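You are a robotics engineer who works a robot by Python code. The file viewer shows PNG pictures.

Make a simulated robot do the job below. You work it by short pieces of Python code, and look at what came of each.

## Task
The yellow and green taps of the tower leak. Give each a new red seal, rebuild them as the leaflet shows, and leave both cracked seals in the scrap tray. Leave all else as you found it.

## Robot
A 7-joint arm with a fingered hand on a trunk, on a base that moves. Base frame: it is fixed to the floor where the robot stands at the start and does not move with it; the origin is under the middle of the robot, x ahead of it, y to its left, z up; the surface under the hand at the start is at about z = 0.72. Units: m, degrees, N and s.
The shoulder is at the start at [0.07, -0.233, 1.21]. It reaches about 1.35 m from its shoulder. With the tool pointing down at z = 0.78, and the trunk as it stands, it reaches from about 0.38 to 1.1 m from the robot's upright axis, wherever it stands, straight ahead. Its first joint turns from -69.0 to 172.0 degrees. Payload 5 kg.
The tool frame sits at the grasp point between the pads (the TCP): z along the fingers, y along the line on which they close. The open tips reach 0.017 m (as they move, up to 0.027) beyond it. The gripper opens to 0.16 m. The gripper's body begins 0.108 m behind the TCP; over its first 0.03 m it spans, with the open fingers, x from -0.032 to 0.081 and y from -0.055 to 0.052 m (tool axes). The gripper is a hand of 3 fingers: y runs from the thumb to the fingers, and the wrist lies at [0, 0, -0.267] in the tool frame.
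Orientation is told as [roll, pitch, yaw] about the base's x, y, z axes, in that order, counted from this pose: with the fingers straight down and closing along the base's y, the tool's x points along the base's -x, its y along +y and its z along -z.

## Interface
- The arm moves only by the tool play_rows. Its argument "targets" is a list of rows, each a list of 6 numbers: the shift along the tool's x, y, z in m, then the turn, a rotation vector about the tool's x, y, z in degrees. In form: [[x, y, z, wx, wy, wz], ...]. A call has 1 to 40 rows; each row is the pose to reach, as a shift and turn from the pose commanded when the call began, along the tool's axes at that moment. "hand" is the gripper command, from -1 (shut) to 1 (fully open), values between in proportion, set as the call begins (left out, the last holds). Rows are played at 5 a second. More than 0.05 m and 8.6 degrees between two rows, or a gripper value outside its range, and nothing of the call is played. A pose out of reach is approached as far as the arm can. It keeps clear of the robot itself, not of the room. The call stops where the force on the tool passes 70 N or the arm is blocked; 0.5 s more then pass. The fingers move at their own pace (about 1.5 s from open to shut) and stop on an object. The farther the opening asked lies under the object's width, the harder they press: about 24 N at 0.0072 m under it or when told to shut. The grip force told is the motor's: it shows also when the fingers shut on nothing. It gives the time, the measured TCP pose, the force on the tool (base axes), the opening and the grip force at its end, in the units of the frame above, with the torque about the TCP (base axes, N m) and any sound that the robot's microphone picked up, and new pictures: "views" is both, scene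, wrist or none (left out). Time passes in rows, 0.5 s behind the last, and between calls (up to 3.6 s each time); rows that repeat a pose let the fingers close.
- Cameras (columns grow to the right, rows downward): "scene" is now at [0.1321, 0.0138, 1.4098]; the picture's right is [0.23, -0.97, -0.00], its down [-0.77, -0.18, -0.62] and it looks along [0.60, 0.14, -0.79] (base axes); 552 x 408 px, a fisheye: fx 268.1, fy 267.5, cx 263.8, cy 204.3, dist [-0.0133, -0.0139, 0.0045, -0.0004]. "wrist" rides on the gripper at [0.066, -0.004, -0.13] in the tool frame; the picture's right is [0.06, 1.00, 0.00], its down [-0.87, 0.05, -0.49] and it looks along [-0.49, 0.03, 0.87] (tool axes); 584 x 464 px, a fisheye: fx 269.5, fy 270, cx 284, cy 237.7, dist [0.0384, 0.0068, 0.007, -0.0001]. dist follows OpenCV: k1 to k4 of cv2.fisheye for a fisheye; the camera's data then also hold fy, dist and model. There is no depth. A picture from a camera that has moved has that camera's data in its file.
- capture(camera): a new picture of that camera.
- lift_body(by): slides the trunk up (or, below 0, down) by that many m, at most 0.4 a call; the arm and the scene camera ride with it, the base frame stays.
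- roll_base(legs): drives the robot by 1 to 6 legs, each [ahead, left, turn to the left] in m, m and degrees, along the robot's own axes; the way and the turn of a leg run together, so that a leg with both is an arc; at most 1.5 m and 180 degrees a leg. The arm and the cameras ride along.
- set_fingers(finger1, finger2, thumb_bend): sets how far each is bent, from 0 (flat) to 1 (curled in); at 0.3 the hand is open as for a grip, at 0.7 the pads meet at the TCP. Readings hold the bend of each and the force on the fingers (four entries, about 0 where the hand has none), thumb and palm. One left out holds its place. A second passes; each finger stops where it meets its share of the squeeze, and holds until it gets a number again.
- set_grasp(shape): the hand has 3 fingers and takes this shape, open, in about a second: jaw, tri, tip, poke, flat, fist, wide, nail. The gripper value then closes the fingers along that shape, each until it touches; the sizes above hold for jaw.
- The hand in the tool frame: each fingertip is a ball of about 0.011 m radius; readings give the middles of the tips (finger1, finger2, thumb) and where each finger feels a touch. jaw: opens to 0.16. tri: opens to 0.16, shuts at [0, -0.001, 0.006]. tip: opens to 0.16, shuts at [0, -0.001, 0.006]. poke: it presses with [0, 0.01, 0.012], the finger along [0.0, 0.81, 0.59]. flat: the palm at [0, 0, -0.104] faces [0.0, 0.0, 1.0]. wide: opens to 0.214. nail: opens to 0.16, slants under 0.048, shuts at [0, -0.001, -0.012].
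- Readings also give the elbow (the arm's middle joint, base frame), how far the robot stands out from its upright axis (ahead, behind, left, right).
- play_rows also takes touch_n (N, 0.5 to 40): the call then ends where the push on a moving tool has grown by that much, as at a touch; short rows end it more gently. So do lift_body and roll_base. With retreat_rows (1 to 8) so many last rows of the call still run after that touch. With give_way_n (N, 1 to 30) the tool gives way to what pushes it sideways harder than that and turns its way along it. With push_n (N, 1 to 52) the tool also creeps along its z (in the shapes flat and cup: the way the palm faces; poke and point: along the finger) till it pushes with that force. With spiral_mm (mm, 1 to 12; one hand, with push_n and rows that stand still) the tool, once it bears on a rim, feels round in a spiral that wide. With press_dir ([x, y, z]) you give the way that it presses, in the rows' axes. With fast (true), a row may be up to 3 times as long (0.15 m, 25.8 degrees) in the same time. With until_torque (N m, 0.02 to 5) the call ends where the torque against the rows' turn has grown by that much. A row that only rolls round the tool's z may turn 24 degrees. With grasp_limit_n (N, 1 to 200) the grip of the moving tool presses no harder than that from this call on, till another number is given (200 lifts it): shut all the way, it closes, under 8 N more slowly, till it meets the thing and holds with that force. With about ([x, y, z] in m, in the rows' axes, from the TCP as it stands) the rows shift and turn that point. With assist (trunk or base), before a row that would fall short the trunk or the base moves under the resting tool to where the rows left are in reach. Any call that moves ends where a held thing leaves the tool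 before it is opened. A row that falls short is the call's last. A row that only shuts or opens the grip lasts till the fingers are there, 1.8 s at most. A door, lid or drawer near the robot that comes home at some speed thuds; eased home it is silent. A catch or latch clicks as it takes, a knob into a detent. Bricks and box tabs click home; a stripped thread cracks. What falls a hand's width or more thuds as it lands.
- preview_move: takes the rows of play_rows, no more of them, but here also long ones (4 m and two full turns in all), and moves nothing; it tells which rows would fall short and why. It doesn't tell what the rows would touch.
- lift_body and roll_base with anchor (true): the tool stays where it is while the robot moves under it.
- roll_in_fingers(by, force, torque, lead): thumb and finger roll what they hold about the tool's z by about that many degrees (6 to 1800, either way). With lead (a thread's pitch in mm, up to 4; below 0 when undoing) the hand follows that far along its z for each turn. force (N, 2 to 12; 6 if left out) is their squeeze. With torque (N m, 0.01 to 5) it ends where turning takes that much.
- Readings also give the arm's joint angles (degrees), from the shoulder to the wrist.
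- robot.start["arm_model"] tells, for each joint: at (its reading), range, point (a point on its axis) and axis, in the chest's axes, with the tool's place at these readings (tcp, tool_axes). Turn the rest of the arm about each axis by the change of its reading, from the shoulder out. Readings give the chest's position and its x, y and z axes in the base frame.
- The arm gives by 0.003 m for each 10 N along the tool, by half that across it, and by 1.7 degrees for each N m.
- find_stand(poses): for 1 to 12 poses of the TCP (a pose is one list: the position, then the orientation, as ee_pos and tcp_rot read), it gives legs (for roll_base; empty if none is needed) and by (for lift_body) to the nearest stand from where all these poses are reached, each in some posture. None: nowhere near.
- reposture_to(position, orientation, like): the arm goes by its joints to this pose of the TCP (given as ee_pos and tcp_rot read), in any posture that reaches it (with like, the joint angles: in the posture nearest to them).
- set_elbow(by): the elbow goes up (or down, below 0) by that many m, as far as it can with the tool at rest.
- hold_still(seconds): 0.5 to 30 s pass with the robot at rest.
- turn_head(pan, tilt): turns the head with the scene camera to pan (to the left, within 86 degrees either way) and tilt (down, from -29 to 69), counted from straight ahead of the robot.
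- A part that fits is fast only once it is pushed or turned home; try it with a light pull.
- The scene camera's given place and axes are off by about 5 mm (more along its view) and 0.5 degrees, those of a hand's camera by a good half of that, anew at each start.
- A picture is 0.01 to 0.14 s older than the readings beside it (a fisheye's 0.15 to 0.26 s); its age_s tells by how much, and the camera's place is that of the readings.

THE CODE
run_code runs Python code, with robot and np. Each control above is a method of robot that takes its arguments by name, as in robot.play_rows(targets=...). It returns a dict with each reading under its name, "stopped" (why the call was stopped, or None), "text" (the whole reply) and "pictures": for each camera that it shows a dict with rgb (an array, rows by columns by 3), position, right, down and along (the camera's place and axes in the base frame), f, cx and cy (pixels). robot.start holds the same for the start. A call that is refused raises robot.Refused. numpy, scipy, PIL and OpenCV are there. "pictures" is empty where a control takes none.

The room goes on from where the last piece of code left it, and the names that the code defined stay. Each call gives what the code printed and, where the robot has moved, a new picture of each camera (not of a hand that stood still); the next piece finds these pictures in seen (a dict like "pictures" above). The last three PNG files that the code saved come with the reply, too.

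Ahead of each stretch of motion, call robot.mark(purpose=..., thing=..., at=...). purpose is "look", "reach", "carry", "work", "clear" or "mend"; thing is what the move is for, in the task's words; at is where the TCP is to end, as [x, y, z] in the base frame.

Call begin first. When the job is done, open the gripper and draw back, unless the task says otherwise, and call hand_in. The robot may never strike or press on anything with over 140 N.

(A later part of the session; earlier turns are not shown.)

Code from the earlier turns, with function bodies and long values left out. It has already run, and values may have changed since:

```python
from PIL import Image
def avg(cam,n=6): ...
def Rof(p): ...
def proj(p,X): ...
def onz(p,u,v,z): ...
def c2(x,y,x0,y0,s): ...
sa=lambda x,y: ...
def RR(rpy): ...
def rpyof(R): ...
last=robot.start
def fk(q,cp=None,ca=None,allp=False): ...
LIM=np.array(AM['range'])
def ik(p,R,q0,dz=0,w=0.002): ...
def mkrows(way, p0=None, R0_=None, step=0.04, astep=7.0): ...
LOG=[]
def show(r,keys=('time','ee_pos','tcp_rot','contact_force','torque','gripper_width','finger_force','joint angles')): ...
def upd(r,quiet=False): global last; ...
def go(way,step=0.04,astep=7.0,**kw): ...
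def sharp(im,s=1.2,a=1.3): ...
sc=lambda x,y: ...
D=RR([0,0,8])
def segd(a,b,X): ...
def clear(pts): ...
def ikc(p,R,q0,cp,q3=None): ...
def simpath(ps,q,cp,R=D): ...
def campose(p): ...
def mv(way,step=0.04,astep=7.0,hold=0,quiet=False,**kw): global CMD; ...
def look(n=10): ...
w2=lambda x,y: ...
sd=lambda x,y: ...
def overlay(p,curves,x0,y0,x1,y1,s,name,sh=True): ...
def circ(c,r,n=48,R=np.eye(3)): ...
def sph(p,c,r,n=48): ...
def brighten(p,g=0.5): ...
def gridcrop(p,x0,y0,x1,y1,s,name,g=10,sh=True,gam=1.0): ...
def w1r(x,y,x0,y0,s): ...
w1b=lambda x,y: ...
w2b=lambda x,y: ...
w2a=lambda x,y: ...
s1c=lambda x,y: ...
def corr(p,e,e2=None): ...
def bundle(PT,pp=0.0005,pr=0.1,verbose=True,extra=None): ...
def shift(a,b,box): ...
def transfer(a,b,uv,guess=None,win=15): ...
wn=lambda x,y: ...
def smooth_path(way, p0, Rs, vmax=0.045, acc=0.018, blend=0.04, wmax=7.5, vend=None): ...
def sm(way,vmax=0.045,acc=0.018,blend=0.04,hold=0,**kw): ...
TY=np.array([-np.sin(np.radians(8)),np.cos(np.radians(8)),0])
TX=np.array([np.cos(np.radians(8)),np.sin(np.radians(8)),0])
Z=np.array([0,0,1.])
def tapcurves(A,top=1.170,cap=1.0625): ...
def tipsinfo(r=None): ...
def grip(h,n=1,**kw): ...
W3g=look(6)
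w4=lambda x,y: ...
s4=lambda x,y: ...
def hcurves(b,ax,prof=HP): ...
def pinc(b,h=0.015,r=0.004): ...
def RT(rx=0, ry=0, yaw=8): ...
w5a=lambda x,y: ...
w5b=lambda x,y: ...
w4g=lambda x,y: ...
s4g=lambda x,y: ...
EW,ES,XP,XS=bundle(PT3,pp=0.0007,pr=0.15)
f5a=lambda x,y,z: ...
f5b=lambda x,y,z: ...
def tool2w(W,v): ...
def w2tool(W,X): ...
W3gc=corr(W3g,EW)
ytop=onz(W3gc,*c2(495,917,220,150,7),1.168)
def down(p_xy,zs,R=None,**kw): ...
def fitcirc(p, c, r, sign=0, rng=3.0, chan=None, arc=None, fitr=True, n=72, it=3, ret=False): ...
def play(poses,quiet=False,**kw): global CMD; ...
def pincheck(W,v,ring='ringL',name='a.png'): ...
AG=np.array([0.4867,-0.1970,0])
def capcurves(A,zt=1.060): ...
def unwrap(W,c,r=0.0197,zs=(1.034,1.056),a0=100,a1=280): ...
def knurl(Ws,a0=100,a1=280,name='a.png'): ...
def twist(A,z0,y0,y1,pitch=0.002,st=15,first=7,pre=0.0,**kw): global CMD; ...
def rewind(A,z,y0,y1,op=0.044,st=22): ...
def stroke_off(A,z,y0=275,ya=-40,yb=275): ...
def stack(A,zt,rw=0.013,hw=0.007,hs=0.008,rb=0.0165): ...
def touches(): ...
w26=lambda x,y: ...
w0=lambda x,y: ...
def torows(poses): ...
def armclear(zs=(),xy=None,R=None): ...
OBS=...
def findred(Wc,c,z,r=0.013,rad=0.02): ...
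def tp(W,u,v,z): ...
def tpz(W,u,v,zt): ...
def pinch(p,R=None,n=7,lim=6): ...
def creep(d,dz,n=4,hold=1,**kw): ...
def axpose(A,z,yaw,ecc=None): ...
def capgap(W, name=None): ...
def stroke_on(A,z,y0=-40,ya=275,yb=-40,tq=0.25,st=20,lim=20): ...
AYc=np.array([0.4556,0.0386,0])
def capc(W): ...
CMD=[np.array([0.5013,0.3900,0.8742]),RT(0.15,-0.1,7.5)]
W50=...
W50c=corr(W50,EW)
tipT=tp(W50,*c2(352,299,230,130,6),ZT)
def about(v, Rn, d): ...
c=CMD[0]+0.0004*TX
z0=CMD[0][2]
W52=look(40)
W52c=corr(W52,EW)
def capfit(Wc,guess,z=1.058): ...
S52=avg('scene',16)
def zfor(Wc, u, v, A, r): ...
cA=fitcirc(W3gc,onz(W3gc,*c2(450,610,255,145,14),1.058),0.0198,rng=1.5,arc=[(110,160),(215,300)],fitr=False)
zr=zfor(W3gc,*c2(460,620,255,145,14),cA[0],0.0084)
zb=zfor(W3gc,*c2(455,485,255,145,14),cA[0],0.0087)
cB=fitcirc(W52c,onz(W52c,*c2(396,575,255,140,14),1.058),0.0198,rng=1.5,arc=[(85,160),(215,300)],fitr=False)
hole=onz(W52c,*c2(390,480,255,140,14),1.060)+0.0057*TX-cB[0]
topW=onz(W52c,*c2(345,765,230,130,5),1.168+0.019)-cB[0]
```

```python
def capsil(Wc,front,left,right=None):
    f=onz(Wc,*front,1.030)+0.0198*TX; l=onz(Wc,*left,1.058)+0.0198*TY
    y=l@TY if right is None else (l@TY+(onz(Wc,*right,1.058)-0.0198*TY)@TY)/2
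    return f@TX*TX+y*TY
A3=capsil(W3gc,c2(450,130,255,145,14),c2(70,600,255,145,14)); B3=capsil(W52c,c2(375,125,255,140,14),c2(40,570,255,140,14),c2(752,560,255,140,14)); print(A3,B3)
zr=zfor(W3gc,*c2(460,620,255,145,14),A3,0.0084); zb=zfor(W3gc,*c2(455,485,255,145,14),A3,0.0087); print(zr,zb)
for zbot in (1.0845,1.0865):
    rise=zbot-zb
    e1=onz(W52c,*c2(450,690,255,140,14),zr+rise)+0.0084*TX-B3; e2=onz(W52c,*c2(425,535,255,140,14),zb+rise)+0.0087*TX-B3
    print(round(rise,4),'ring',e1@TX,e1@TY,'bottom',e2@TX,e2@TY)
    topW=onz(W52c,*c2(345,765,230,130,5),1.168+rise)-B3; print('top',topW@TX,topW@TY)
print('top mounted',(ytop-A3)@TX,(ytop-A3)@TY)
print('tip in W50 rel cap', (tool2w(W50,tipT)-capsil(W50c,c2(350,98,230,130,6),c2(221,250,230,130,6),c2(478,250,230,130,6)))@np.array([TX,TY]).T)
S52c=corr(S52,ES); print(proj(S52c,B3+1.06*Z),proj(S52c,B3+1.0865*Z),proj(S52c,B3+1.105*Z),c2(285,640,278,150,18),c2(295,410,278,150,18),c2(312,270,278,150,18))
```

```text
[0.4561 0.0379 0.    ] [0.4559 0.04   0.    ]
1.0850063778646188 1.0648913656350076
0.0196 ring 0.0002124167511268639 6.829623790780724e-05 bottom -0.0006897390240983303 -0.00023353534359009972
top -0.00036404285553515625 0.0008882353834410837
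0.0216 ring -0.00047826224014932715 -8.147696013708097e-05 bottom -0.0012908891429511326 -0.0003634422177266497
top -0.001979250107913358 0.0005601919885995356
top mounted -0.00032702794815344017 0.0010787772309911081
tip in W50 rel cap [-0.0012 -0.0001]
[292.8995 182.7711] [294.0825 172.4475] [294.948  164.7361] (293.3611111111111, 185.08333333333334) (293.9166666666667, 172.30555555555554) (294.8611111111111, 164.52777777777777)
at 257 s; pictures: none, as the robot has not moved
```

```python
robot.mark(purpose='work',thing='yellow handle',at=list(CMD[0]-0.021*Z))
pd=CMD[1].T@(-Z); zs=CMD[0][2]
r=play([(CMD[0],CMD[1])]*3,push_n=14,spiral_mm=3,press_dir=[float(x) for x in pd]); tipsinfo(); print(zs-r['ee_pos'][2])
W53=look(10); S53=avg('scene',8); gridcrop(W53,230,130,350,310,5,'a.png',gam=0.8); gridcrop(S53,270,110,385,220,9,'c.png',gam=0.8)
```

```text
stopped: stopped in row 3: it sank and bears again, or is held from two sides; the commanded pose is now the measured one time=260.4 | ee_pos=[0.4573, 0.0373, 1.1197] | tcp_rot=[2.6, 0.1, 8.0] | contact_force=[0.8, -1.0, 4.0] | torque=[-0.05, -0.02, -0.01] | gripper_width=0.0103 | finger_force=24.2 | joint angles=[133.6, 21.7, -96.9, 132.2, -65.1, 35.1, 108.7]
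   >> mean force: [0.52, -0.42, 2.42]
   >> touch: [[0.0099, 0.0121, 0.0051], [-0.0075, 0.0067, 0.0041], [0.0014, -0.008, 0.0037]]
   >> joints allow a turn about the tool's z of: [60.0, -280.0]
   >> the tool went since the first touch: [0.0005, 0.0, -0.0001]
   >> heard: snap
   >> stopped in row 3: it sank and bears again, or is held from two sides; the commanded pose is now the measured one
   cmd [0.4573 0.0373 1.1197] elbow [0.4614, -0.403, 1.5728] rows 3
tips [[0.0145, 0.0177, 0.0058], [-0.0156, 0.0074, 0.0061], [0.0004, -0.0163, 0.0045]] forces [19.2, 9.0, 0.0, 0.0, 22.1, 0.1] bend [0.67, 0.71, 0.67] | centre(tool,mm) [2.9 2.6] R 19.1
0.021600000000000064
cam-tcp [0.4567 0.0373 1.1191] [2.53 0.08 7.98]
at 260 s; pictures: scene, wrist, a.png, c.png
```

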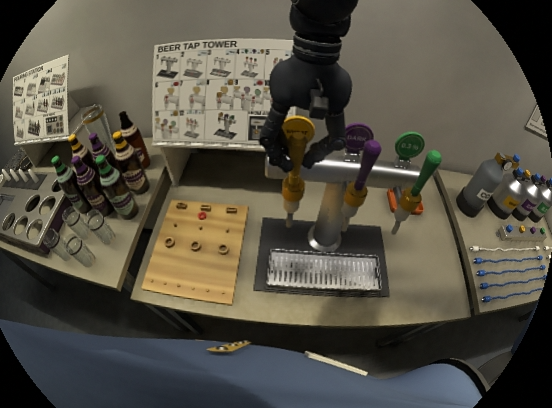

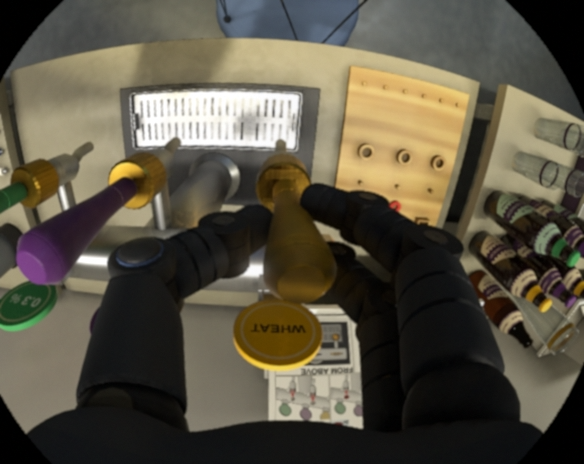

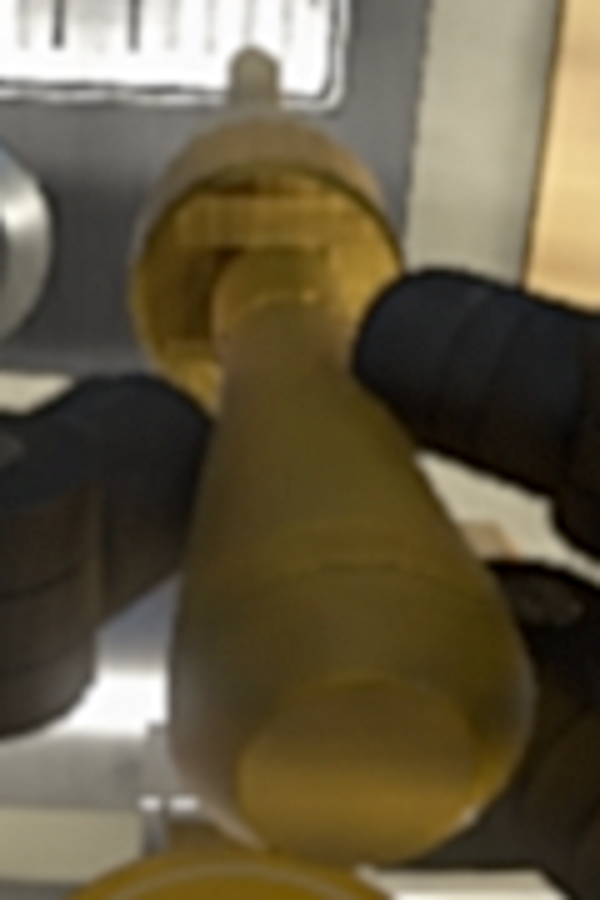

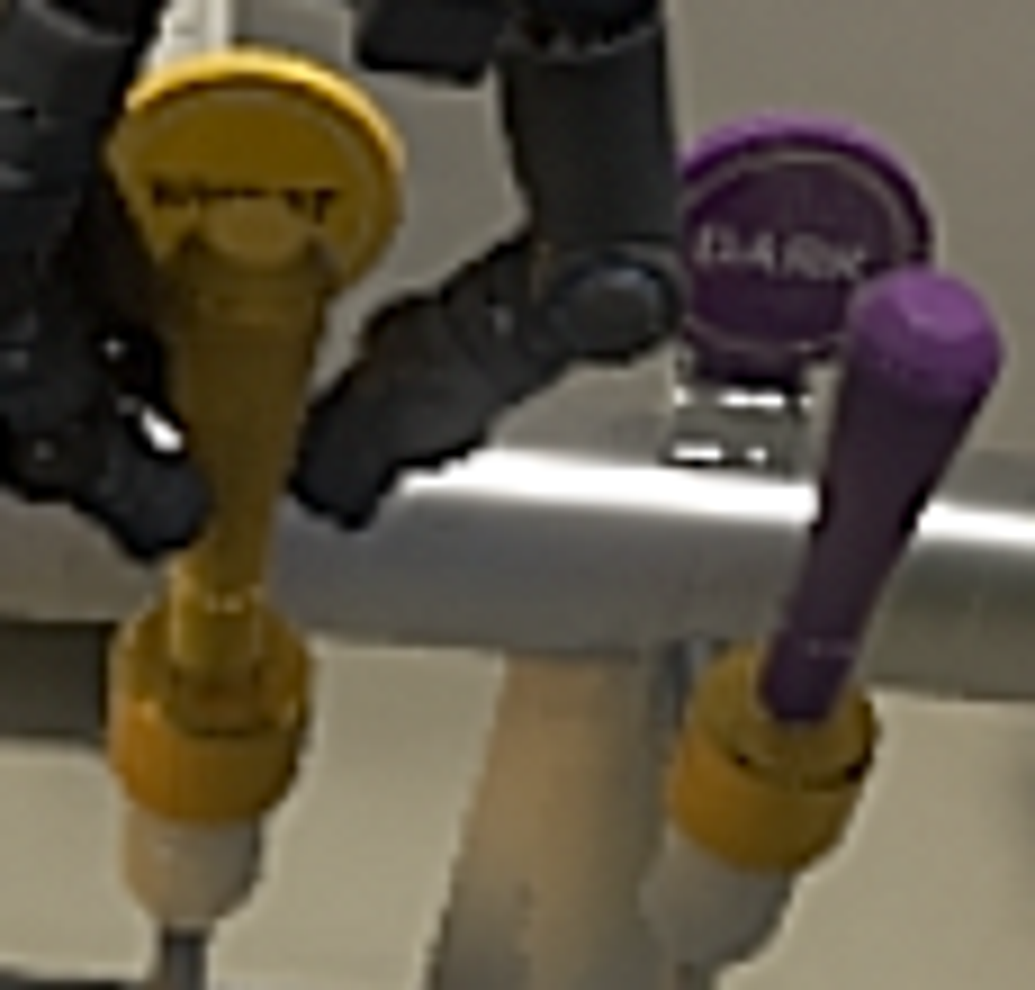

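```python
S=avg('scene',8); W=look(8)
Image.fromarray(S['rgb']).resize((1104,816),Image.BICUBIC).save('a.png')
Image.fromarray(W['rgb']).resize((1168,928),Image.BICUBIC).save('b.png')
```

```text
cam-tcp [0.4567 0.0373 1.1191] [2.53 0.08 7.98]
at 260 s; pictures: a.png, b.png
```

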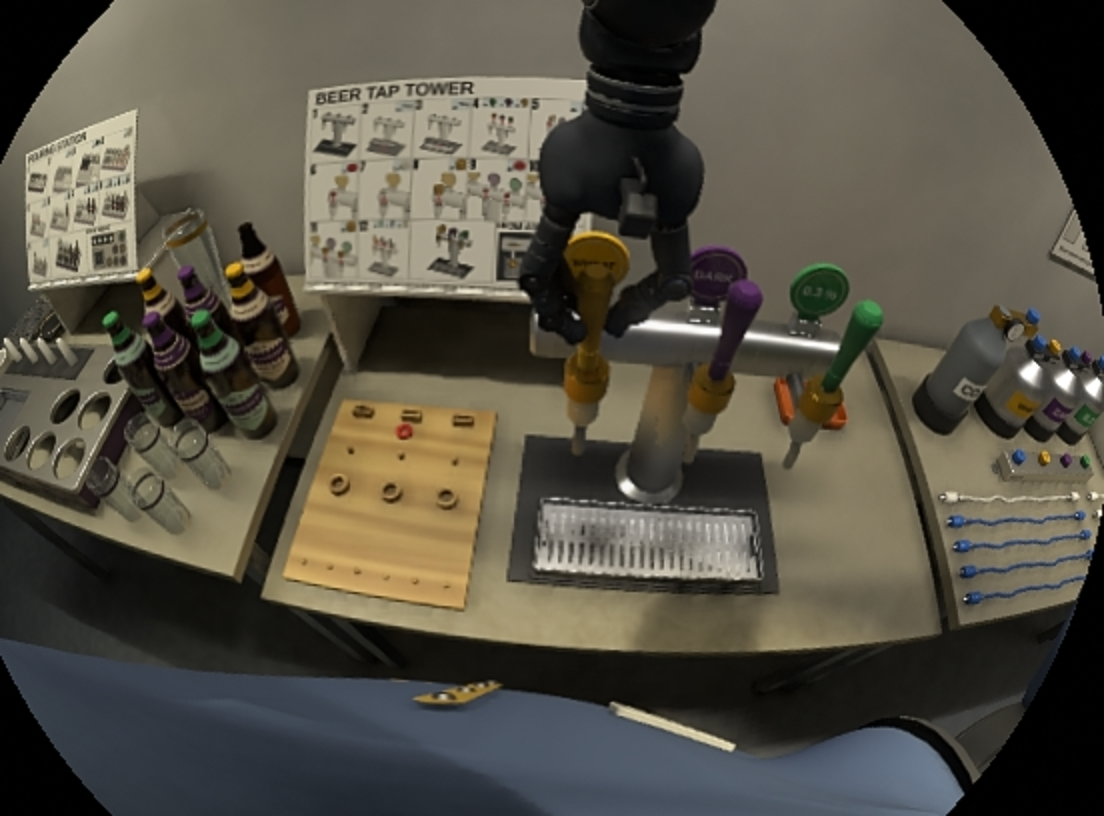

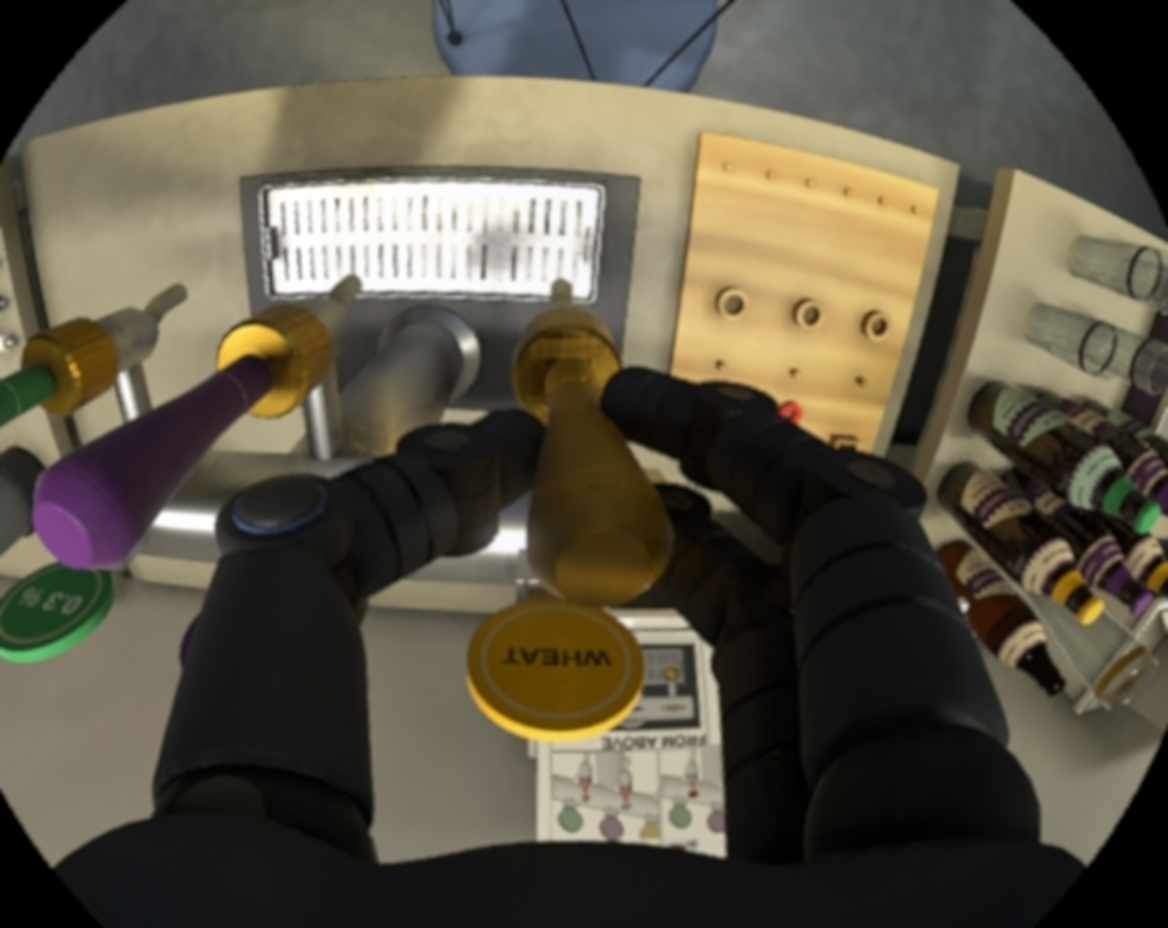

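```python
OBS=np.r_[OBS,[[0.456,0.039,1.168],[0.456,0.039,1.13]]]
print(LIM)
Sc=corr(S,ES)
for nm,(x,y) in dict(tabR_far=(870,342),tabR_near=(941,634),matFR=(779,592),matBR=(762,451)).items():
    print(nm,onz(Sc,*c2(x,y,0,0,2),0.722))
print('co2',onz(Sc,*c2(940,425,0,0,2),0.722))
cp=np.array(last['chest position']); q0=np.array(last['joint angles'])
def rep(nm,way,q,R=D):
    q,e=simpath(way,q,cp,R=R); pts=fk(q,cp,allp=True)[2]; print(nm,q.round(0),round(e,2),'elbow',pts[3].round(3),'wrist',pts[5].round(3),'clear',clear(pts).round(3)); return q
q=rep('up',[(0.457,0.038,1.21)],q0)
qg=rep('green',[(AG[0],AG[1],1.21),(AG[0],AG[1],1.125)],q)
q=rep('front',[(AG[0],AG[1],1.19),(0.38,-0.17,1.19),(0.38,0.2,1.15)],qg)
for nm,p in dict(pinL=(0.4959,0.392),pinM=(0.507,0.307),pinR=(0.518,0.2236),ringR=(0.454,0.215),ringL=(0.4316,0.3826)).items():
    rep(nm,[(p[0],p[1],0.9),(p[0],p[1],0.79)],q)
rep('sealA',[(0.5517,0.3198,0.9),(0.5517,0.3198,0.731)],q)
qc=rep('cap',[(AG[0],AG[1],1.055)],qg)
for p in [(0.47,-0.34),(0.50,-0.33),(0.52,-0.36)]:
    rep('table%s'%(p,),[(AG[0],AG[1],1.12),(p[0],p[1],1.1),(p[0],p[1],0.745)],qc)
```

```text
[[ -66.  170.]
 [ -23.  147.]
 [-147.  147.]
 [   2.  144.]
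 [ -84.   84.]
 [-115.  115.]
 [-172.  172.]]
tabR_far [ 1.0077 -0.5417  0.722 ]
tabR_near [ 0.364  -0.5977  0.722 ]
matFR [ 0.4123 -0.2841  0.722 ]
matBR [ 0.6565 -0.2542  0.722 ]
co2 [ 0.8068 -0.6831  0.722 ]
up [141.  22. -95. 126. -70.  46. 103.] 0.0 elbow [ 0.412 -0.404  1.618] wrist [0.457 0.038 1.477] clear 0.309
green [ 140.   46. -108.  138.  -78.   37.   82.] 0.0 elbow [ 0.346 -0.611  1.517] wrist [ 0.487 -0.197  1.392] clear 0.224
front [ 154.    1. -106.  124.  -36.   44.  127.] 0.0 elbow [ 0.326 -0.209  1.707] wrist [0.38  0.2   1.417] clear 0.306
pinL [ 110.  -23. -114.   94.  -57.   16.  110.] 0.0 elbow [0.549 0.02  1.361] wrist [0.496 0.392 1.057] clear 0.164
pinM [ 124.  -23. -128.  105.  -33.   19.  119.] 0.0 elbow [0.5   0.015 1.472] wrist [0.507 0.307 1.057] clear 0.18
pinR [ 125.  -17. -131.  113.  -31.   14.  116.] 0.0 elbow [ 0.518 -0.043  1.49 ] wrist [0.518 0.224 1.057] clear 0.127
ringR [ 126.  -18. -129.  119.  -31.   10.  122.] 0.0 elbow [ 0.506 -0.03   1.499] wrist [0.454 0.215 1.057] clear 0.127
ringL [ 108.  -23. -110.  100.  -61.   11.  115.] 0.0 elbow [0.554 0.021 1.346] wrist [0.432 0.383 1.057] clear 0.152
sealA [ 115.  -23. -131.   97.  -37.   17.  112.] 0.0 elbow [0.539 0.014 1.398] wrist [0.552 0.32  0.998] clear 0.14
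cap [ 134.   46. -110.  141.  -75.   28.   85.] 0.0 elbow [ 0.376 -0.612  1.486] wrist [ 0.487 -0.197  1.322] clear 0.154
table(0.47, -0.34) [ 114.   59. -138.  138.  -62.  -11.   63.] 0.0 elbow [ 0.364 -0.701  1.305] wrist [ 0.47  -0.34   1.012] clear 0.162
table(0.5, -0.33) [ 112.   57. -135.  135.  -63.   -9.   63.] 0.0 elbow [ 0.384 -0.689  1.303] wrist [ 0.5   -0.33   1.012] clear 0.154
table(0.52, -0.36) [ 115.   58. -139.  131.  -61.   -7.   57.] 0.0 elbow [ 0.367 -0.697  1.315] wrist [ 0.52  -0.36   1.012] clear 0.185
at 260 s; pictures: none, as the robot has not moved
```

```python
for r in LOG:
    if 'ee_pos' in r and 'joint angles' in r and r['ee_pos'][2]<0.95:
        pts=fk(np.array(r['joint angles']),r['chest position'],r['chest axes'],allp=True)[2]
        d=np.minimum(np.minimum(segd(pts[3],pts[4],OBS),segd(pts[2],pts[3],OBS)),segd(pts[4],pts[5],OBS))
        print(r['time'],r['ee_pos'],r['tcp_rot'],r['joint angles'],r['elbow'],d.argmin(),d.min().round(3),d[-2].round(3))
```

```text
17.2 [0.4972, 0.3859, 0.8296] [1.7, 0.1, 8.1] [112.6, -20.6, -112.1, 97.0, -55.8, 16.6, 110.8] [0.5502, -0.0006, 1.3941] 4 0.186 0.19
19.0 [0.4968, 0.3916, 0.8058] [1.7, 0.1, 8.1] [108.8, -20.9, -111.6, 95.5, -58.4, 14.1, 109.2] [0.5597, -0.0, 1.3591] 4 0.161 0.172
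21.4 [0.4953, 0.3893, 0.7908] [1.7, 0.1, 8.1] [107.6, -21.1, -112.3, 95.5, -58.2, 12.9, 109.2] [0.5603, 0.0017, 1.3497] 4 0.153 0.164
22.8 [0.4953, 0.3893, 0.7906] [1.7, 0.1, 8.1] [107.6, -21.1, -112.3, 95.5, -58.2, 12.9, 109.2] [0.5603, 0.0017, 1.3497] 4 0.153 0.164
85.2 [0.3773, 0.3064, 0.7713] [0.3, 0.2, 140.3] [106.5, -19.8, -110.5, 113.1, -60.5, 4.5, -9.1] [0.5699, -0.0095, 1.3406] 11 0.125 0.125
87.3 [0.3773, 0.3062, 0.7525] [0.3, 0.2, 139.8] [105.0, -20.2, -112.0, 112.3, -60.1, 3.2, -9.2] [0.5728, -0.0046, 1.3309] 11 0.116 0.116
89.0 [0.3782, 0.3044, 0.752] [0.3, 0.2, 139.8] [105.0, -20.1, -112.0, 112.5, -60.1, 3.2, -9.2] [0.5704, -0.0073, 1.3278] 11 0.116 0.116
90.1 [0.3784, 0.3052, 0.8393] [0.0, -0.3, 125.2] [109.1, -16.7, -103.4, 115.1, -65.1, 8.5, 6.4] [0.5698, -0.0364, 1.3694] 11 0.15 0.15
91.0 [0.3785, 0.3057, 0.8397] [0.1, -0.3, 125.3] [109.1, -16.8, -103.5, 115.0, -65.1, 8.6, 6.3] [0.5758, -0.0348, 1.3712] 11 0.15 0.15
109.4 [0.3772, 0.3031, 0.7785] [-0.3, 0.1, 8.1] [110.0, -20.2, -111.7, 114.0, -56.8, 6.2, 124.2] [0.5581, -0.0098, 1.3688] 11 0.138 0.138
111.2 [0.377, 0.3001, 0.7622] [-0.3, 0.1, 8.1] [106.3, -19.7, -111.5, 113.5, -59.6, 3.8, 123.2] [0.5702, -0.0114, 1.3411] 11 0.121 0.121
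112.8 [0.3759, 0.302, 0.765] [-0.3, 0.1, 8.1] [106.3, -19.7, -111.4, 113.6, -59.6, 3.9, 123.2] [0.571, -0.0121, 1.3392] 11 0.121 0.121
127.1 [0.7727, -0.3462, 0.8025] [-0.2, 0.1, 8.1] [111.1, 44.0, -128.1, 101.1, -64.9, 10.1, 46.3] [0.4746, -0.6032, 1.3391] 7 0.232 0.477
128.8 [0.7724, -0.3347, 0.75] [-0.2, 0.1, 8.1] [104.6, 43.8, -124.5, 99.6, -64.7, 6.1, 46.0] [0.4901, -0.5996, 1.295] 7 0.229 0.478
130.5 [0.7721, -0.3348, 0.7503] [-0.2, 0.1, 8.1] [104.7, 43.8, -124.5, 99.7, -64.7, 6.1, 46.0] [0.4858, -0.5965, 1.294] 7 0.229 0.477
137.5 [0.5026, 0.2179, 0.9027] [0.2, -0.2, -162.0] [127.7, -8.1, -118.2, 116.5, -44.7, 20.1, -74.8] [0.5184, -0.1227, 1.5298] 1 0.162 0.178
139.6 [0.5005, 0.2092, 0.7686] [0.2, -0.2, -162.1] [115.3, -11.0, -123.9, 114.5, -45.7, 8.4, -76.9] [0.5702, -0.0968, 1.4222] 1 0.1 0.108
140.6 [0.5006, 0.2107, 0.7706] [0.3, -0.2, -162.1] [123.8, -17.3, -131.9, 115.1, -31.5, 11.2, -72.4] [0.5234, -0.0387, 1.4803] 1 0.12 0.122
143.3 [0.5012, 0.208, 0.7308] [0.2, -0.2, -162.1] [110.6, -11.1, -125.0, 112.9, -47.2, 5.1, -78.5] [0.5864, -0.0936, 1.3821] 1 0.069 0.096
144.8 [0.5025, 0.2084, 0.7312] [0.2, -0.2, -162.1] [123.3, -21.4, -137.0, 113.8, -25.8, 9.6, -71.2] [0.5125, -0.0062, 1.4654] 1 0.11 0.117
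145.5 [0.5023, 0.2086, 0.7312] [0.2, -0.2, -162.1] [123.2, -21.4, -136.9, 113.9, -25.8, 9.6, -71.2] [0.5125, -0.0062, 1.4654] 1 0.11 0.116
146.5 [0.5023, 0.2085, 0.7313] [0.2, -0.2, -162.1] [123.2, -21.4, -136.9, 113.9, -25.8, 9.6, -71.2] [0.5125, -0.0062, 1.4654] 1 0.11 0.116
147.8 [0.5017, 0.2079, 0.777] [0.1, -0.1, -162.1] [120.8, -13.8, -127.9, 115.4, -38.1, 10.5, -74.4] [0.5447, -0.0706, 1.4607] 11 0.115 0.115
165.4 [0.3775, 0.2999, 0.765] [-0.2, -0.1, 7.8] [108.1, -20.0, -111.9, 114.0, -58.1, 4.6, 124.1] [0.5637, -0.0079, 1.35] 11 0.126 0.126
167.3 [0.3772, 0.3002, 0.7621] [-0.2, 0.0, 7.8] [107.8, -20.1, -112.1, 113.8, -58.0, 4.4, 124.0] [0.5649, -0.0069, 1.3484] 11 0.124 0.124
185.3 [0.3777, 0.3047, 0.8238] [0.2, 0.2, 139.7] [117.6, -20.2, -110.7, 115.3, -52.3, 11.3, -5.2] [0.5328, -0.0064, 1.4329] 11 0.179 0.179
186.2 [0.3775, 0.3048, 0.8237] [0.3, 0.2, 139.7] [117.6, -20.2, -110.7, 115.3, -52.3, 11.4, -5.2] [0.5328, -0.0064, 1.4329] 11 0.179 0.179
188.5 [0.3757, 0.3058, 0.7523] [0.3, 0.2, 139.7] [106.8, -20.7, -112.6, 112.9, -58.2, 4.1, -8.2] [0.5638, -0.002, 1.3382] 11 0.121 0.121
190.2 [0.3757, 0.3059, 0.7521] [0.3, 0.2, 139.7] [106.8, -20.7, -112.6, 112.9, -58.2, 4.1, -8.2] [0.5638, -0.002, 1.3382] 11 0.121 0.121
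244.2 [0.5009, 0.3899, 0.8742] [0.1, -0.1, 7.6] [111.4, -19.4, -105.0, 94.8, -66.1, 17.9, 107.9] [0.5534, -0.0107, 1.3862] 4 0.177 0.199
245.7 [0.4972, 0.3891, 0.7887] [0.0, 0.0, 7.9] [105.3, -21.3, -110.5, 93.7, -63.1, 12.4, 107.3] [0.5658, 0.0046, 1.329] 4 0.137 0.157
248.7 [0.4978, 0.3907, 0.789] [0.0, 0.0, 7.9] [105.2, -21.6, -110.5, 93.4, -63.1, 12.4, 107.3] [0.5661, 0.0057, 1.3302] 4 0.137 0.157
at 260 s; pictures: none, as the robot has not moved
```

```python
CMD=[np.array([0.4570,0.0373,1.1194]),RR([2.56,0.09,7.99])]
robot.mark(purpose="clear",thing="yellow handle",at=[0.457,0.038,1.21])
ps=[(CMD[0],CMD[1])]*2+smooth_path([(np.array([0.4565,0.036,1.205]),D)],CMD[0],CMD[1],vmax=0.04,acc=0.015)
r=play(ps,hand=0.056/0.08-1,grasp_limit_n=20)
```

```text
stopped: None time=263.3 | ee_pos=[0.4571, 0.0355, 1.207] | tcp_rot=[0.1, -0.2, 8.0] | contact_force=[0.2, 0.5, 0.3] | torque=[0.01, -0.03, 0.0] | gripper_width=0.0564 | finger_force=0.0 | joint angles=[140.3, 21.4, -94.6, 126.7, -69.9, 44.9, 103.6]
   >> joints allow a turn about the tool's z of: [70.0, -280.0]
   cmd [0.4565 0.036  1.205 ] elbow [0.4146, -0.4063, 1.6174] rows 8
at 263 s; pictures: scene, wrist
```

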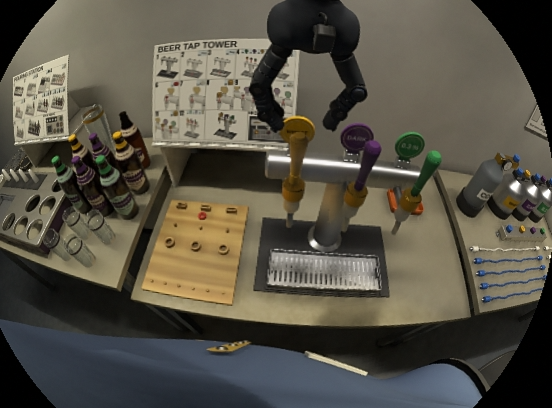

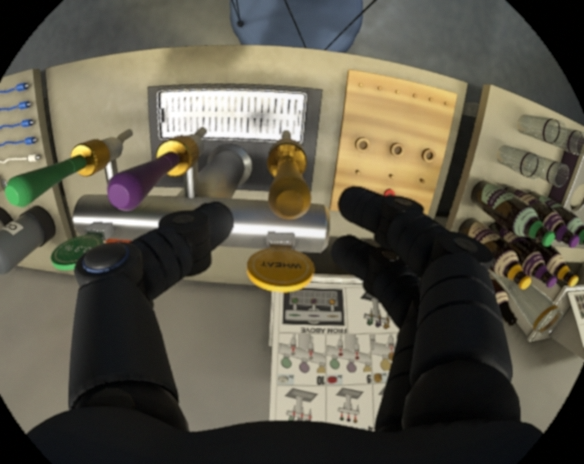

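```python
W=look(8); Wc=corr(W,EW); S=avg('scene',8); Sc=corr(S,ES)
AP=np.array([0.472,-0.079,0])
def full(A): return [hcurves(np.array([A[0],A[1],1.066]),Z)[0],capcurves(A)[0][:120]]
overlay(Wc,full(AYc)+full(AP)+full(AG),0,110,330,240,4,'a.png')
overlay(Sc,full(AYc)+full(AP)+full(AG),260,110,460,240,6,'b.png')
```

```text
cam-tcp [0.4565 0.0363 1.2049] [ 0.04 -0.32  8.04]
at 263 s; pictures: a.png, b.png
```

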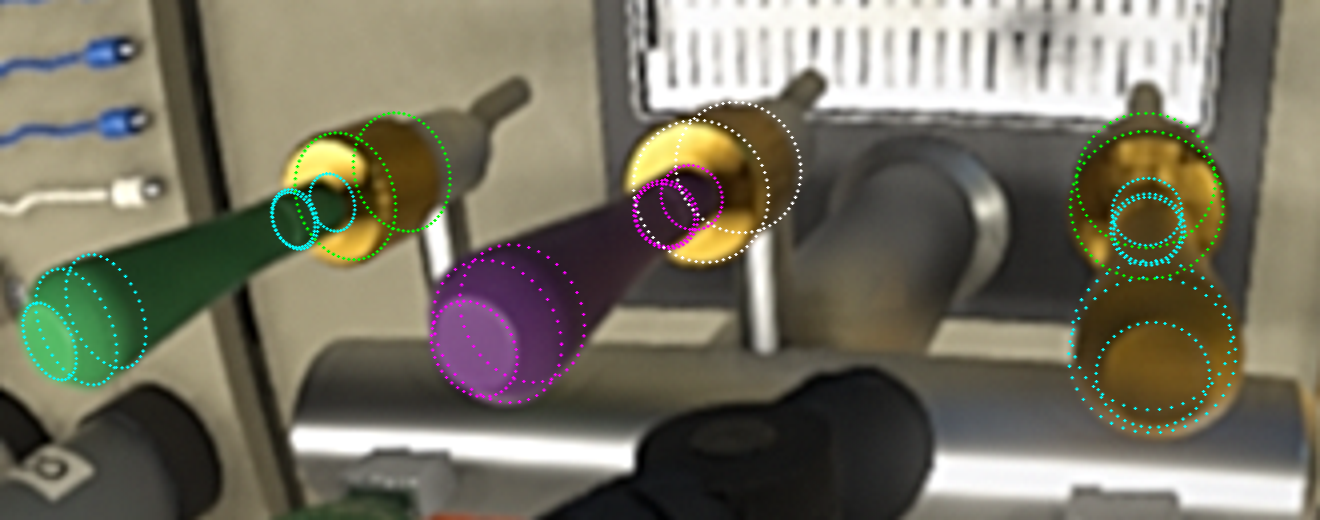

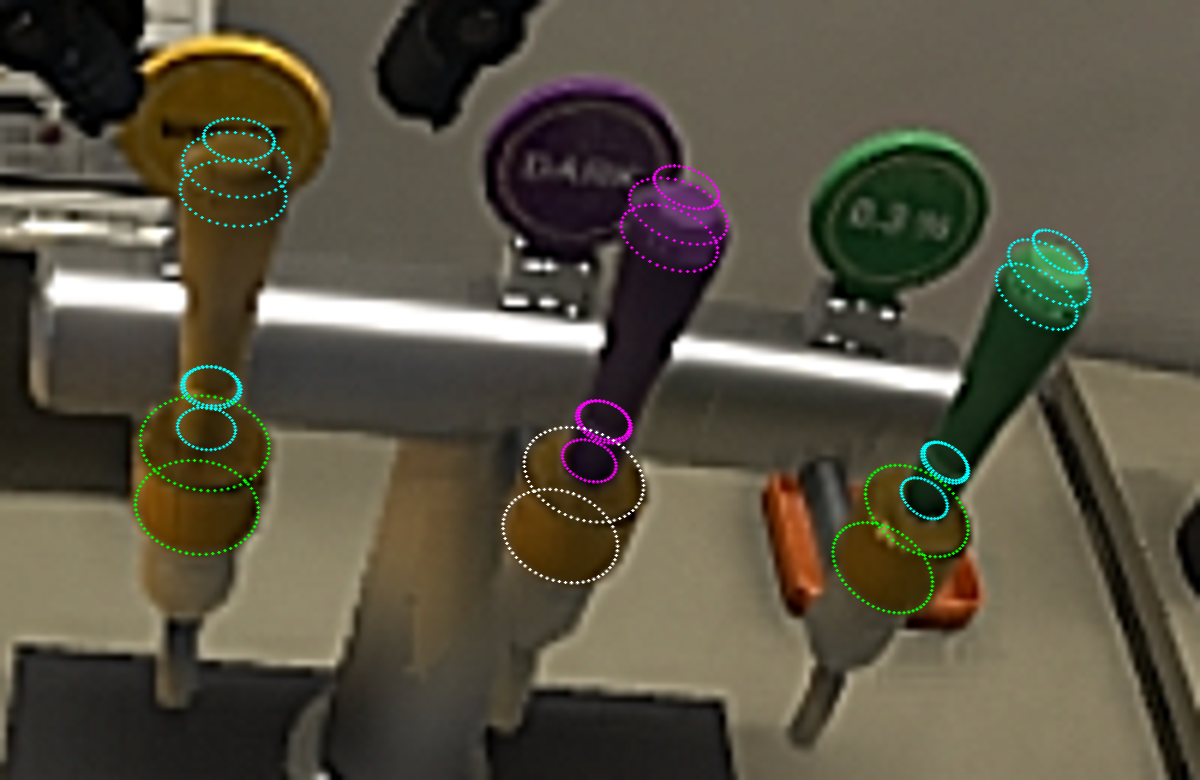

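```python
AG=np.array([0.4870,-0.1970,0]); g=AG-0.0018*TY
robot.mark(purpose="reach",thing="green handle",at=[g[0],g[1],1.125])
r=sm([(g+1.213*Z,D,0.02),(g+1.125*Z,D)],vmax=0.042,acc=0.015,hold=1)
W=look(8); Wc=corr(W,EW)
overlay(Wc,full(AG),200,120,380,330,5,'a.png')
```

```text
stopped: None time=265.8 | ee_pos=[0.4883, -0.2, 1.1239] | tcp_rot=[0.0, -0.2, 8.0] | contact_force=[0.3, 0.6, 1.0] | torque=[-0.01, -0.02, -0.02] | gripper_width=0.0564 | finger_force=0.1 | joint angles=[146.2, 43.9, -115.5, 138.0, -71.3, 37.2, 83.1]
   >> joints allow a turn about the tool's z of: [90.0, -250.0]
   cmd [ 0.4873 -0.1988  1.125 ] elbow [0.3204, -0.5966, 1.5549] rows 12
cam-tcp [ 0.4879 -0.1974  1.1222] [ 0.03 -0.28  8.03]
at 266 s; pictures: scene, wrist, a.png
```

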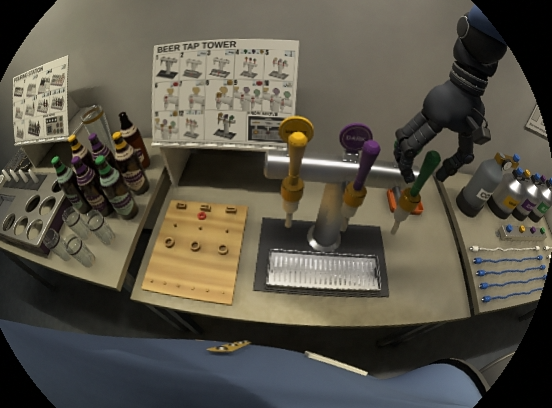

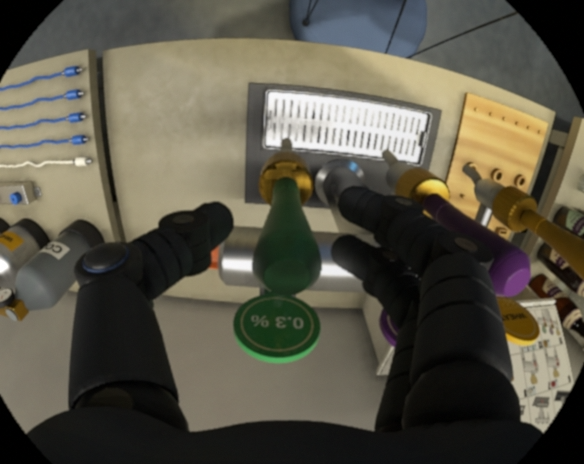

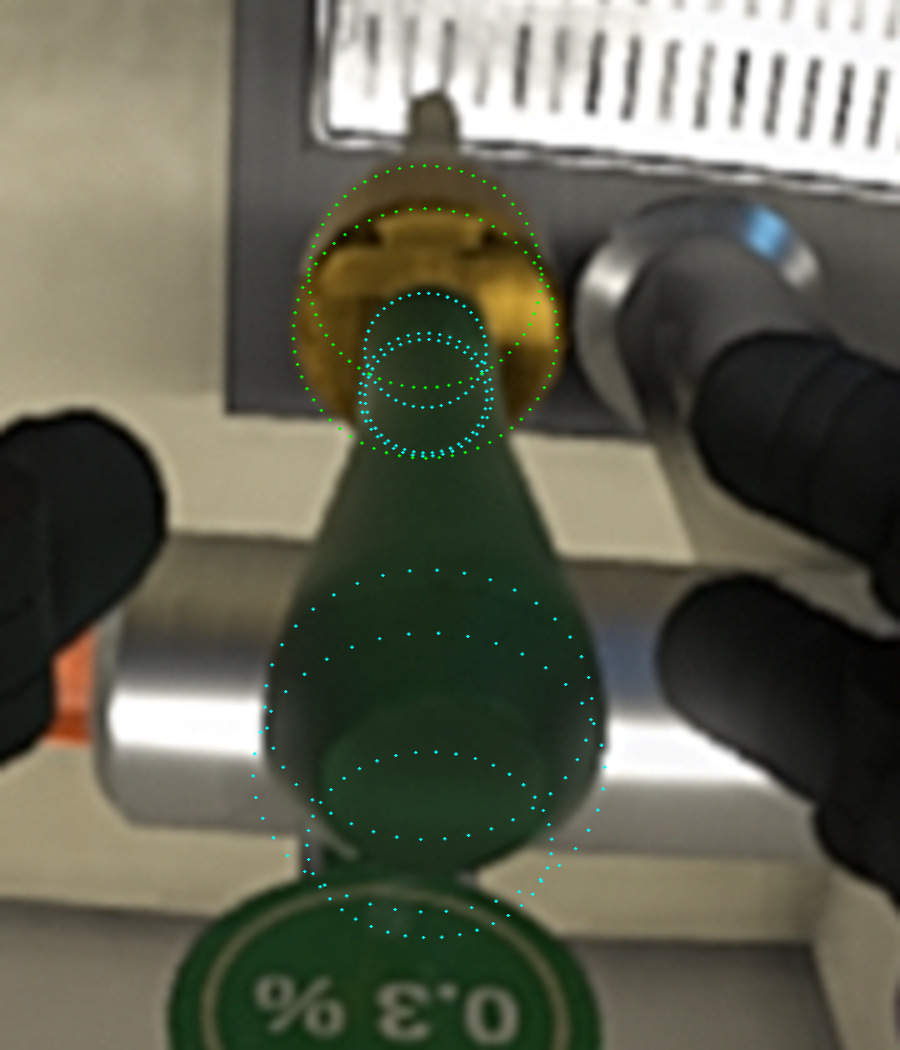

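```python
W=look(8); Wc=corr(W,EW)
overlay(Wc,full(AG),200,120,380,330,5,'a.png')
```

```text
cam-tcp [ 0.4879 -0.1974  1.1222] [ 0.03 -0.28  8.03]
at 266 s; pictures: a.png
```

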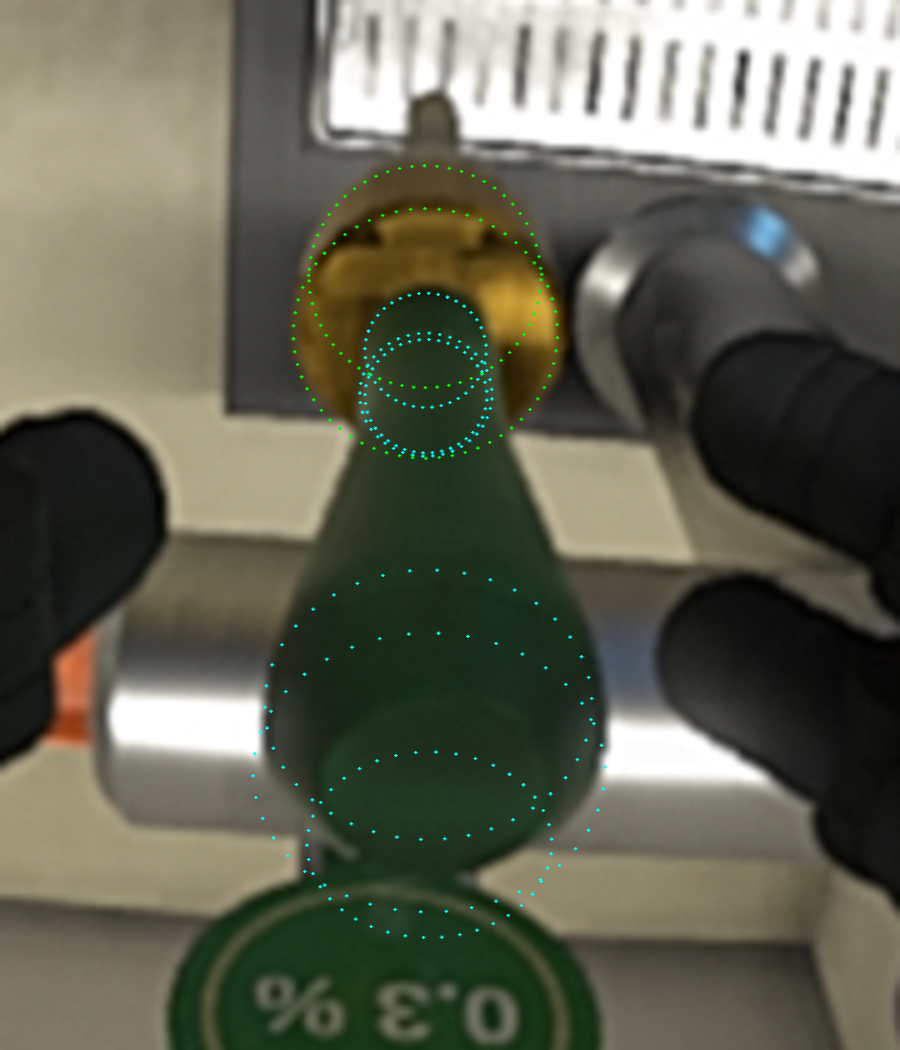

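```python
S=avg('scene',8); Sc=corr(S,ES)
gridcrop(W,230,120,350,310,6,'a.png',gam=0.55)
gridcrop(S,380,120,480,240,8,'b.png',gam=0.7)
for z in (1.164,1.166,1.168):
    X=onz(Wc,*c2(433,787,200,120,5),z); print(z,X,w2tool(W,X)*1000,proj(Sc,X),(proj(Sc,X)-[380,120]+.5)*8-.5)
print(fitcirc(Wc,[AG[0],AG[1],1.060],0.0198,arc=[(90,270)],fitr=False))
print(fitcirc(Wc,[AG[0],AG[1],1.066],0.0087,arc=[(110,250)],fitr=False,chan=[1,-1,0]))
print(EW,ES)
```

```text
1.164 [ 0.4885 -0.1963  1.164 ] [ -0.9094   0.98   -41.7703] [432.4728 154.3884] [423.2822 278.6071]
1.166 [ 0.4869 -0.1967  1.166 ] [  0.6418   0.858  -43.778 ] [433.2582 154.1475] [429.5654 276.6801]
1.168 [ 0.4854 -0.197   1.168 ] [  2.1929   0.736  -45.7856] [434.0498 153.9047] [435.8987 274.7378]
(array([ 0.4877, -0.1972,  1.06  ]), 0.0198, np.float64(0.24551959195654938))
(array([ 0.486 , -0.1967,  1.066 ]), 0.0087, np.float64(0.1203805585500006))
[-0.0003 -0.0006  0.0028 -0.0013  0.0003 -0.001 ] [-0.0006 -0.0006 -0.0102  0.0007 -0.0026 -0.004 ]
at 266 s; pictures: a.png, b.png
```

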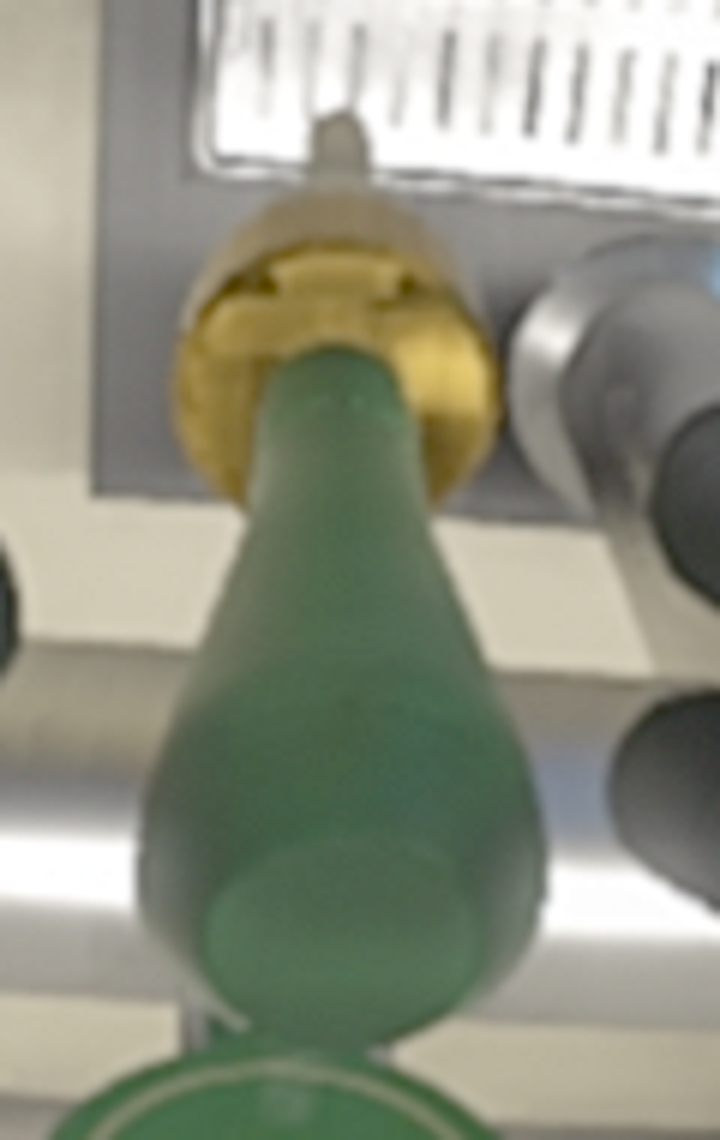

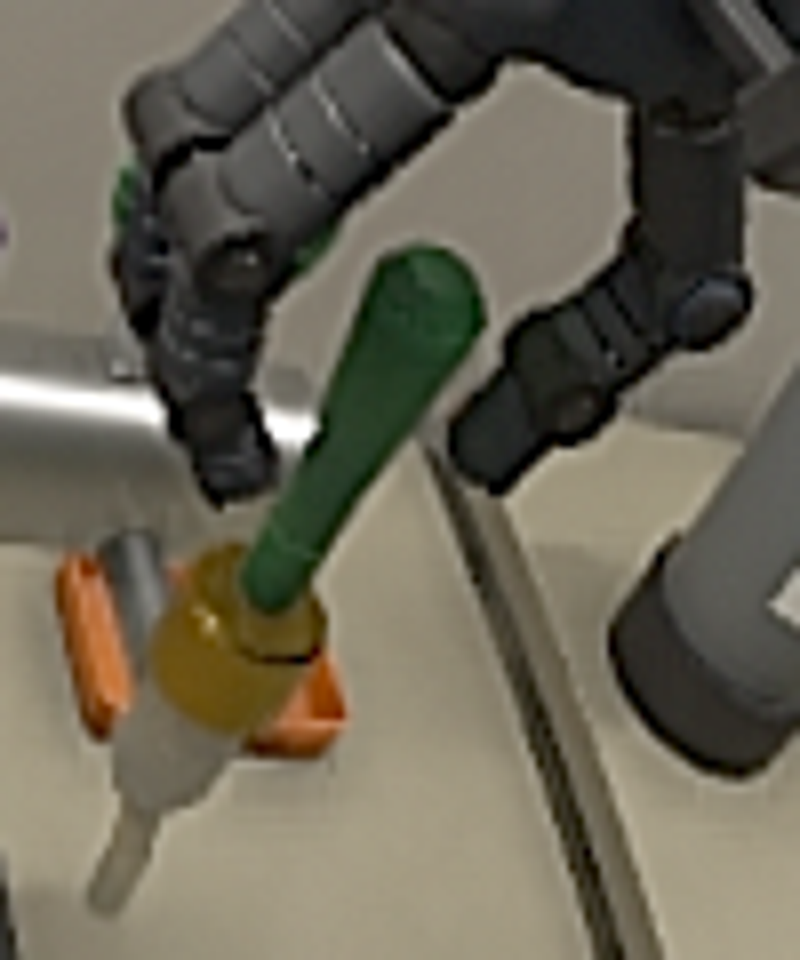

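```python
p=CMD[0]-0.0008*TY-0.0004*TX
r=play([(p,D)]*4,hand=-1,grasp_limit_n=20); tipsinfo(); touches(); print(r['finger forces'])
```

```text
stopped: None time=268.7 | ee_pos=[0.4884, -0.2006, 1.1248] | tcp_rot=[0.1, -0.1, 8.0] | contact_force=[-0.7, 0.3, -0.7] | torque=[-0.03, -0.03, 0.01] | gripper_width=0.0125 | finger_force=13.5 | joint angles=[146.3, 44.1, -115.6, 138.0, -71.4, 37.2, 82.9]
   >> mean force: [-0.26, -0.19, -0.21]
   >> touch: [[0.0081, 0.0137, 0.0052], [-0.0077, 0.0086, 0.0048], [0.0009, -0.0067, 0.0042]]
   >> joints allow a turn about the tool's z of: [90.0, -250.0]
   cmd [ 0.487  -0.1996  1.125 ] elbow [0.3208, -0.6001, 1.5524] rows 4
tips [[0.015, 0.0203, 0.0058], [-0.0153, 0.0131, 0.0062], [-0.0004, -0.0172, 0.0041]] forces [4.2, 3.7, 0.0, 0.0, 8.7, 0.0] bend [0.66, 0.69, 0.67] | centre(tool,mm) [3.  3.3] R 20.8
touch centre [2.4 4.2] r 11.0 z [5.2 4.8 4.2]
[4.2, 3.7, 0.0, 0.0, 8.7, 0.0]
at 269 s; pictures: scene, wrist
```

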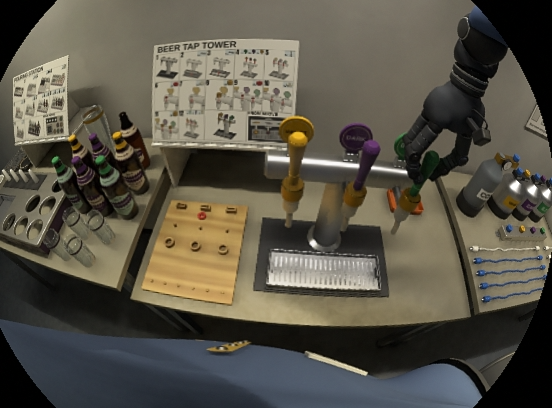

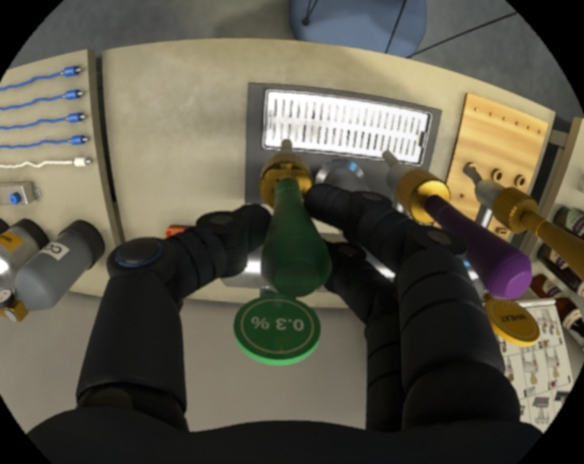

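```python
p0=CMD[0].copy()
robot.mark(purpose="work",thing="green handle",at=[p0[0],p0[1],1.16])
r=down(p0,1.125+np.array([0.0005,0.002,0.005,0.009,0.014,0.019,0.024,0.029,0.034,0.036]),touch_n=18); tipsinfo(); touches()
```

```text
stopped: None time=271.0 | ee_pos=[0.4874, -0.1997, 1.1605] | tcp_rot=[0.0, -0.2, 8.0] | contact_force=[0.3, -0.4, -0.5] | torque=[0.02, 0.02, 0.01] | gripper_width=0.012 | finger_force=14.3 | joint angles=[149.3, 43.8, -114.7, 135.8, -73.2, 41.5, 80.9]
   >> touch: [[0.01, 0.0144, 0.0047], [-0.0079, 0.0078, 0.0047], [0.0012, -0.0064, 0.0039]]
   >> joints allow a turn about the tool's z of: [90.0, -250.0]
   >> heard: pop
   cmd [ 0.487  -0.1996  1.161 ] elbow [0.3031, -0.5963, 1.566] rows 10
tips [[0.0148, 0.0191, 0.0066], [-0.0152, 0.0121, 0.0057], [0.0008, -0.0154, 0.0039]] forces [7.1, 5.8, 0.1, 0.1, 12.1, 0.1] bend [0.66, 0.69, 0.67] | centre(tool,mm) [2.5 4. ] R 19.5
touch centre [3.3 5. ] r 11.6 z [4.7 4.7 3.9]
at 271 s; pictures: scene, wrist
```

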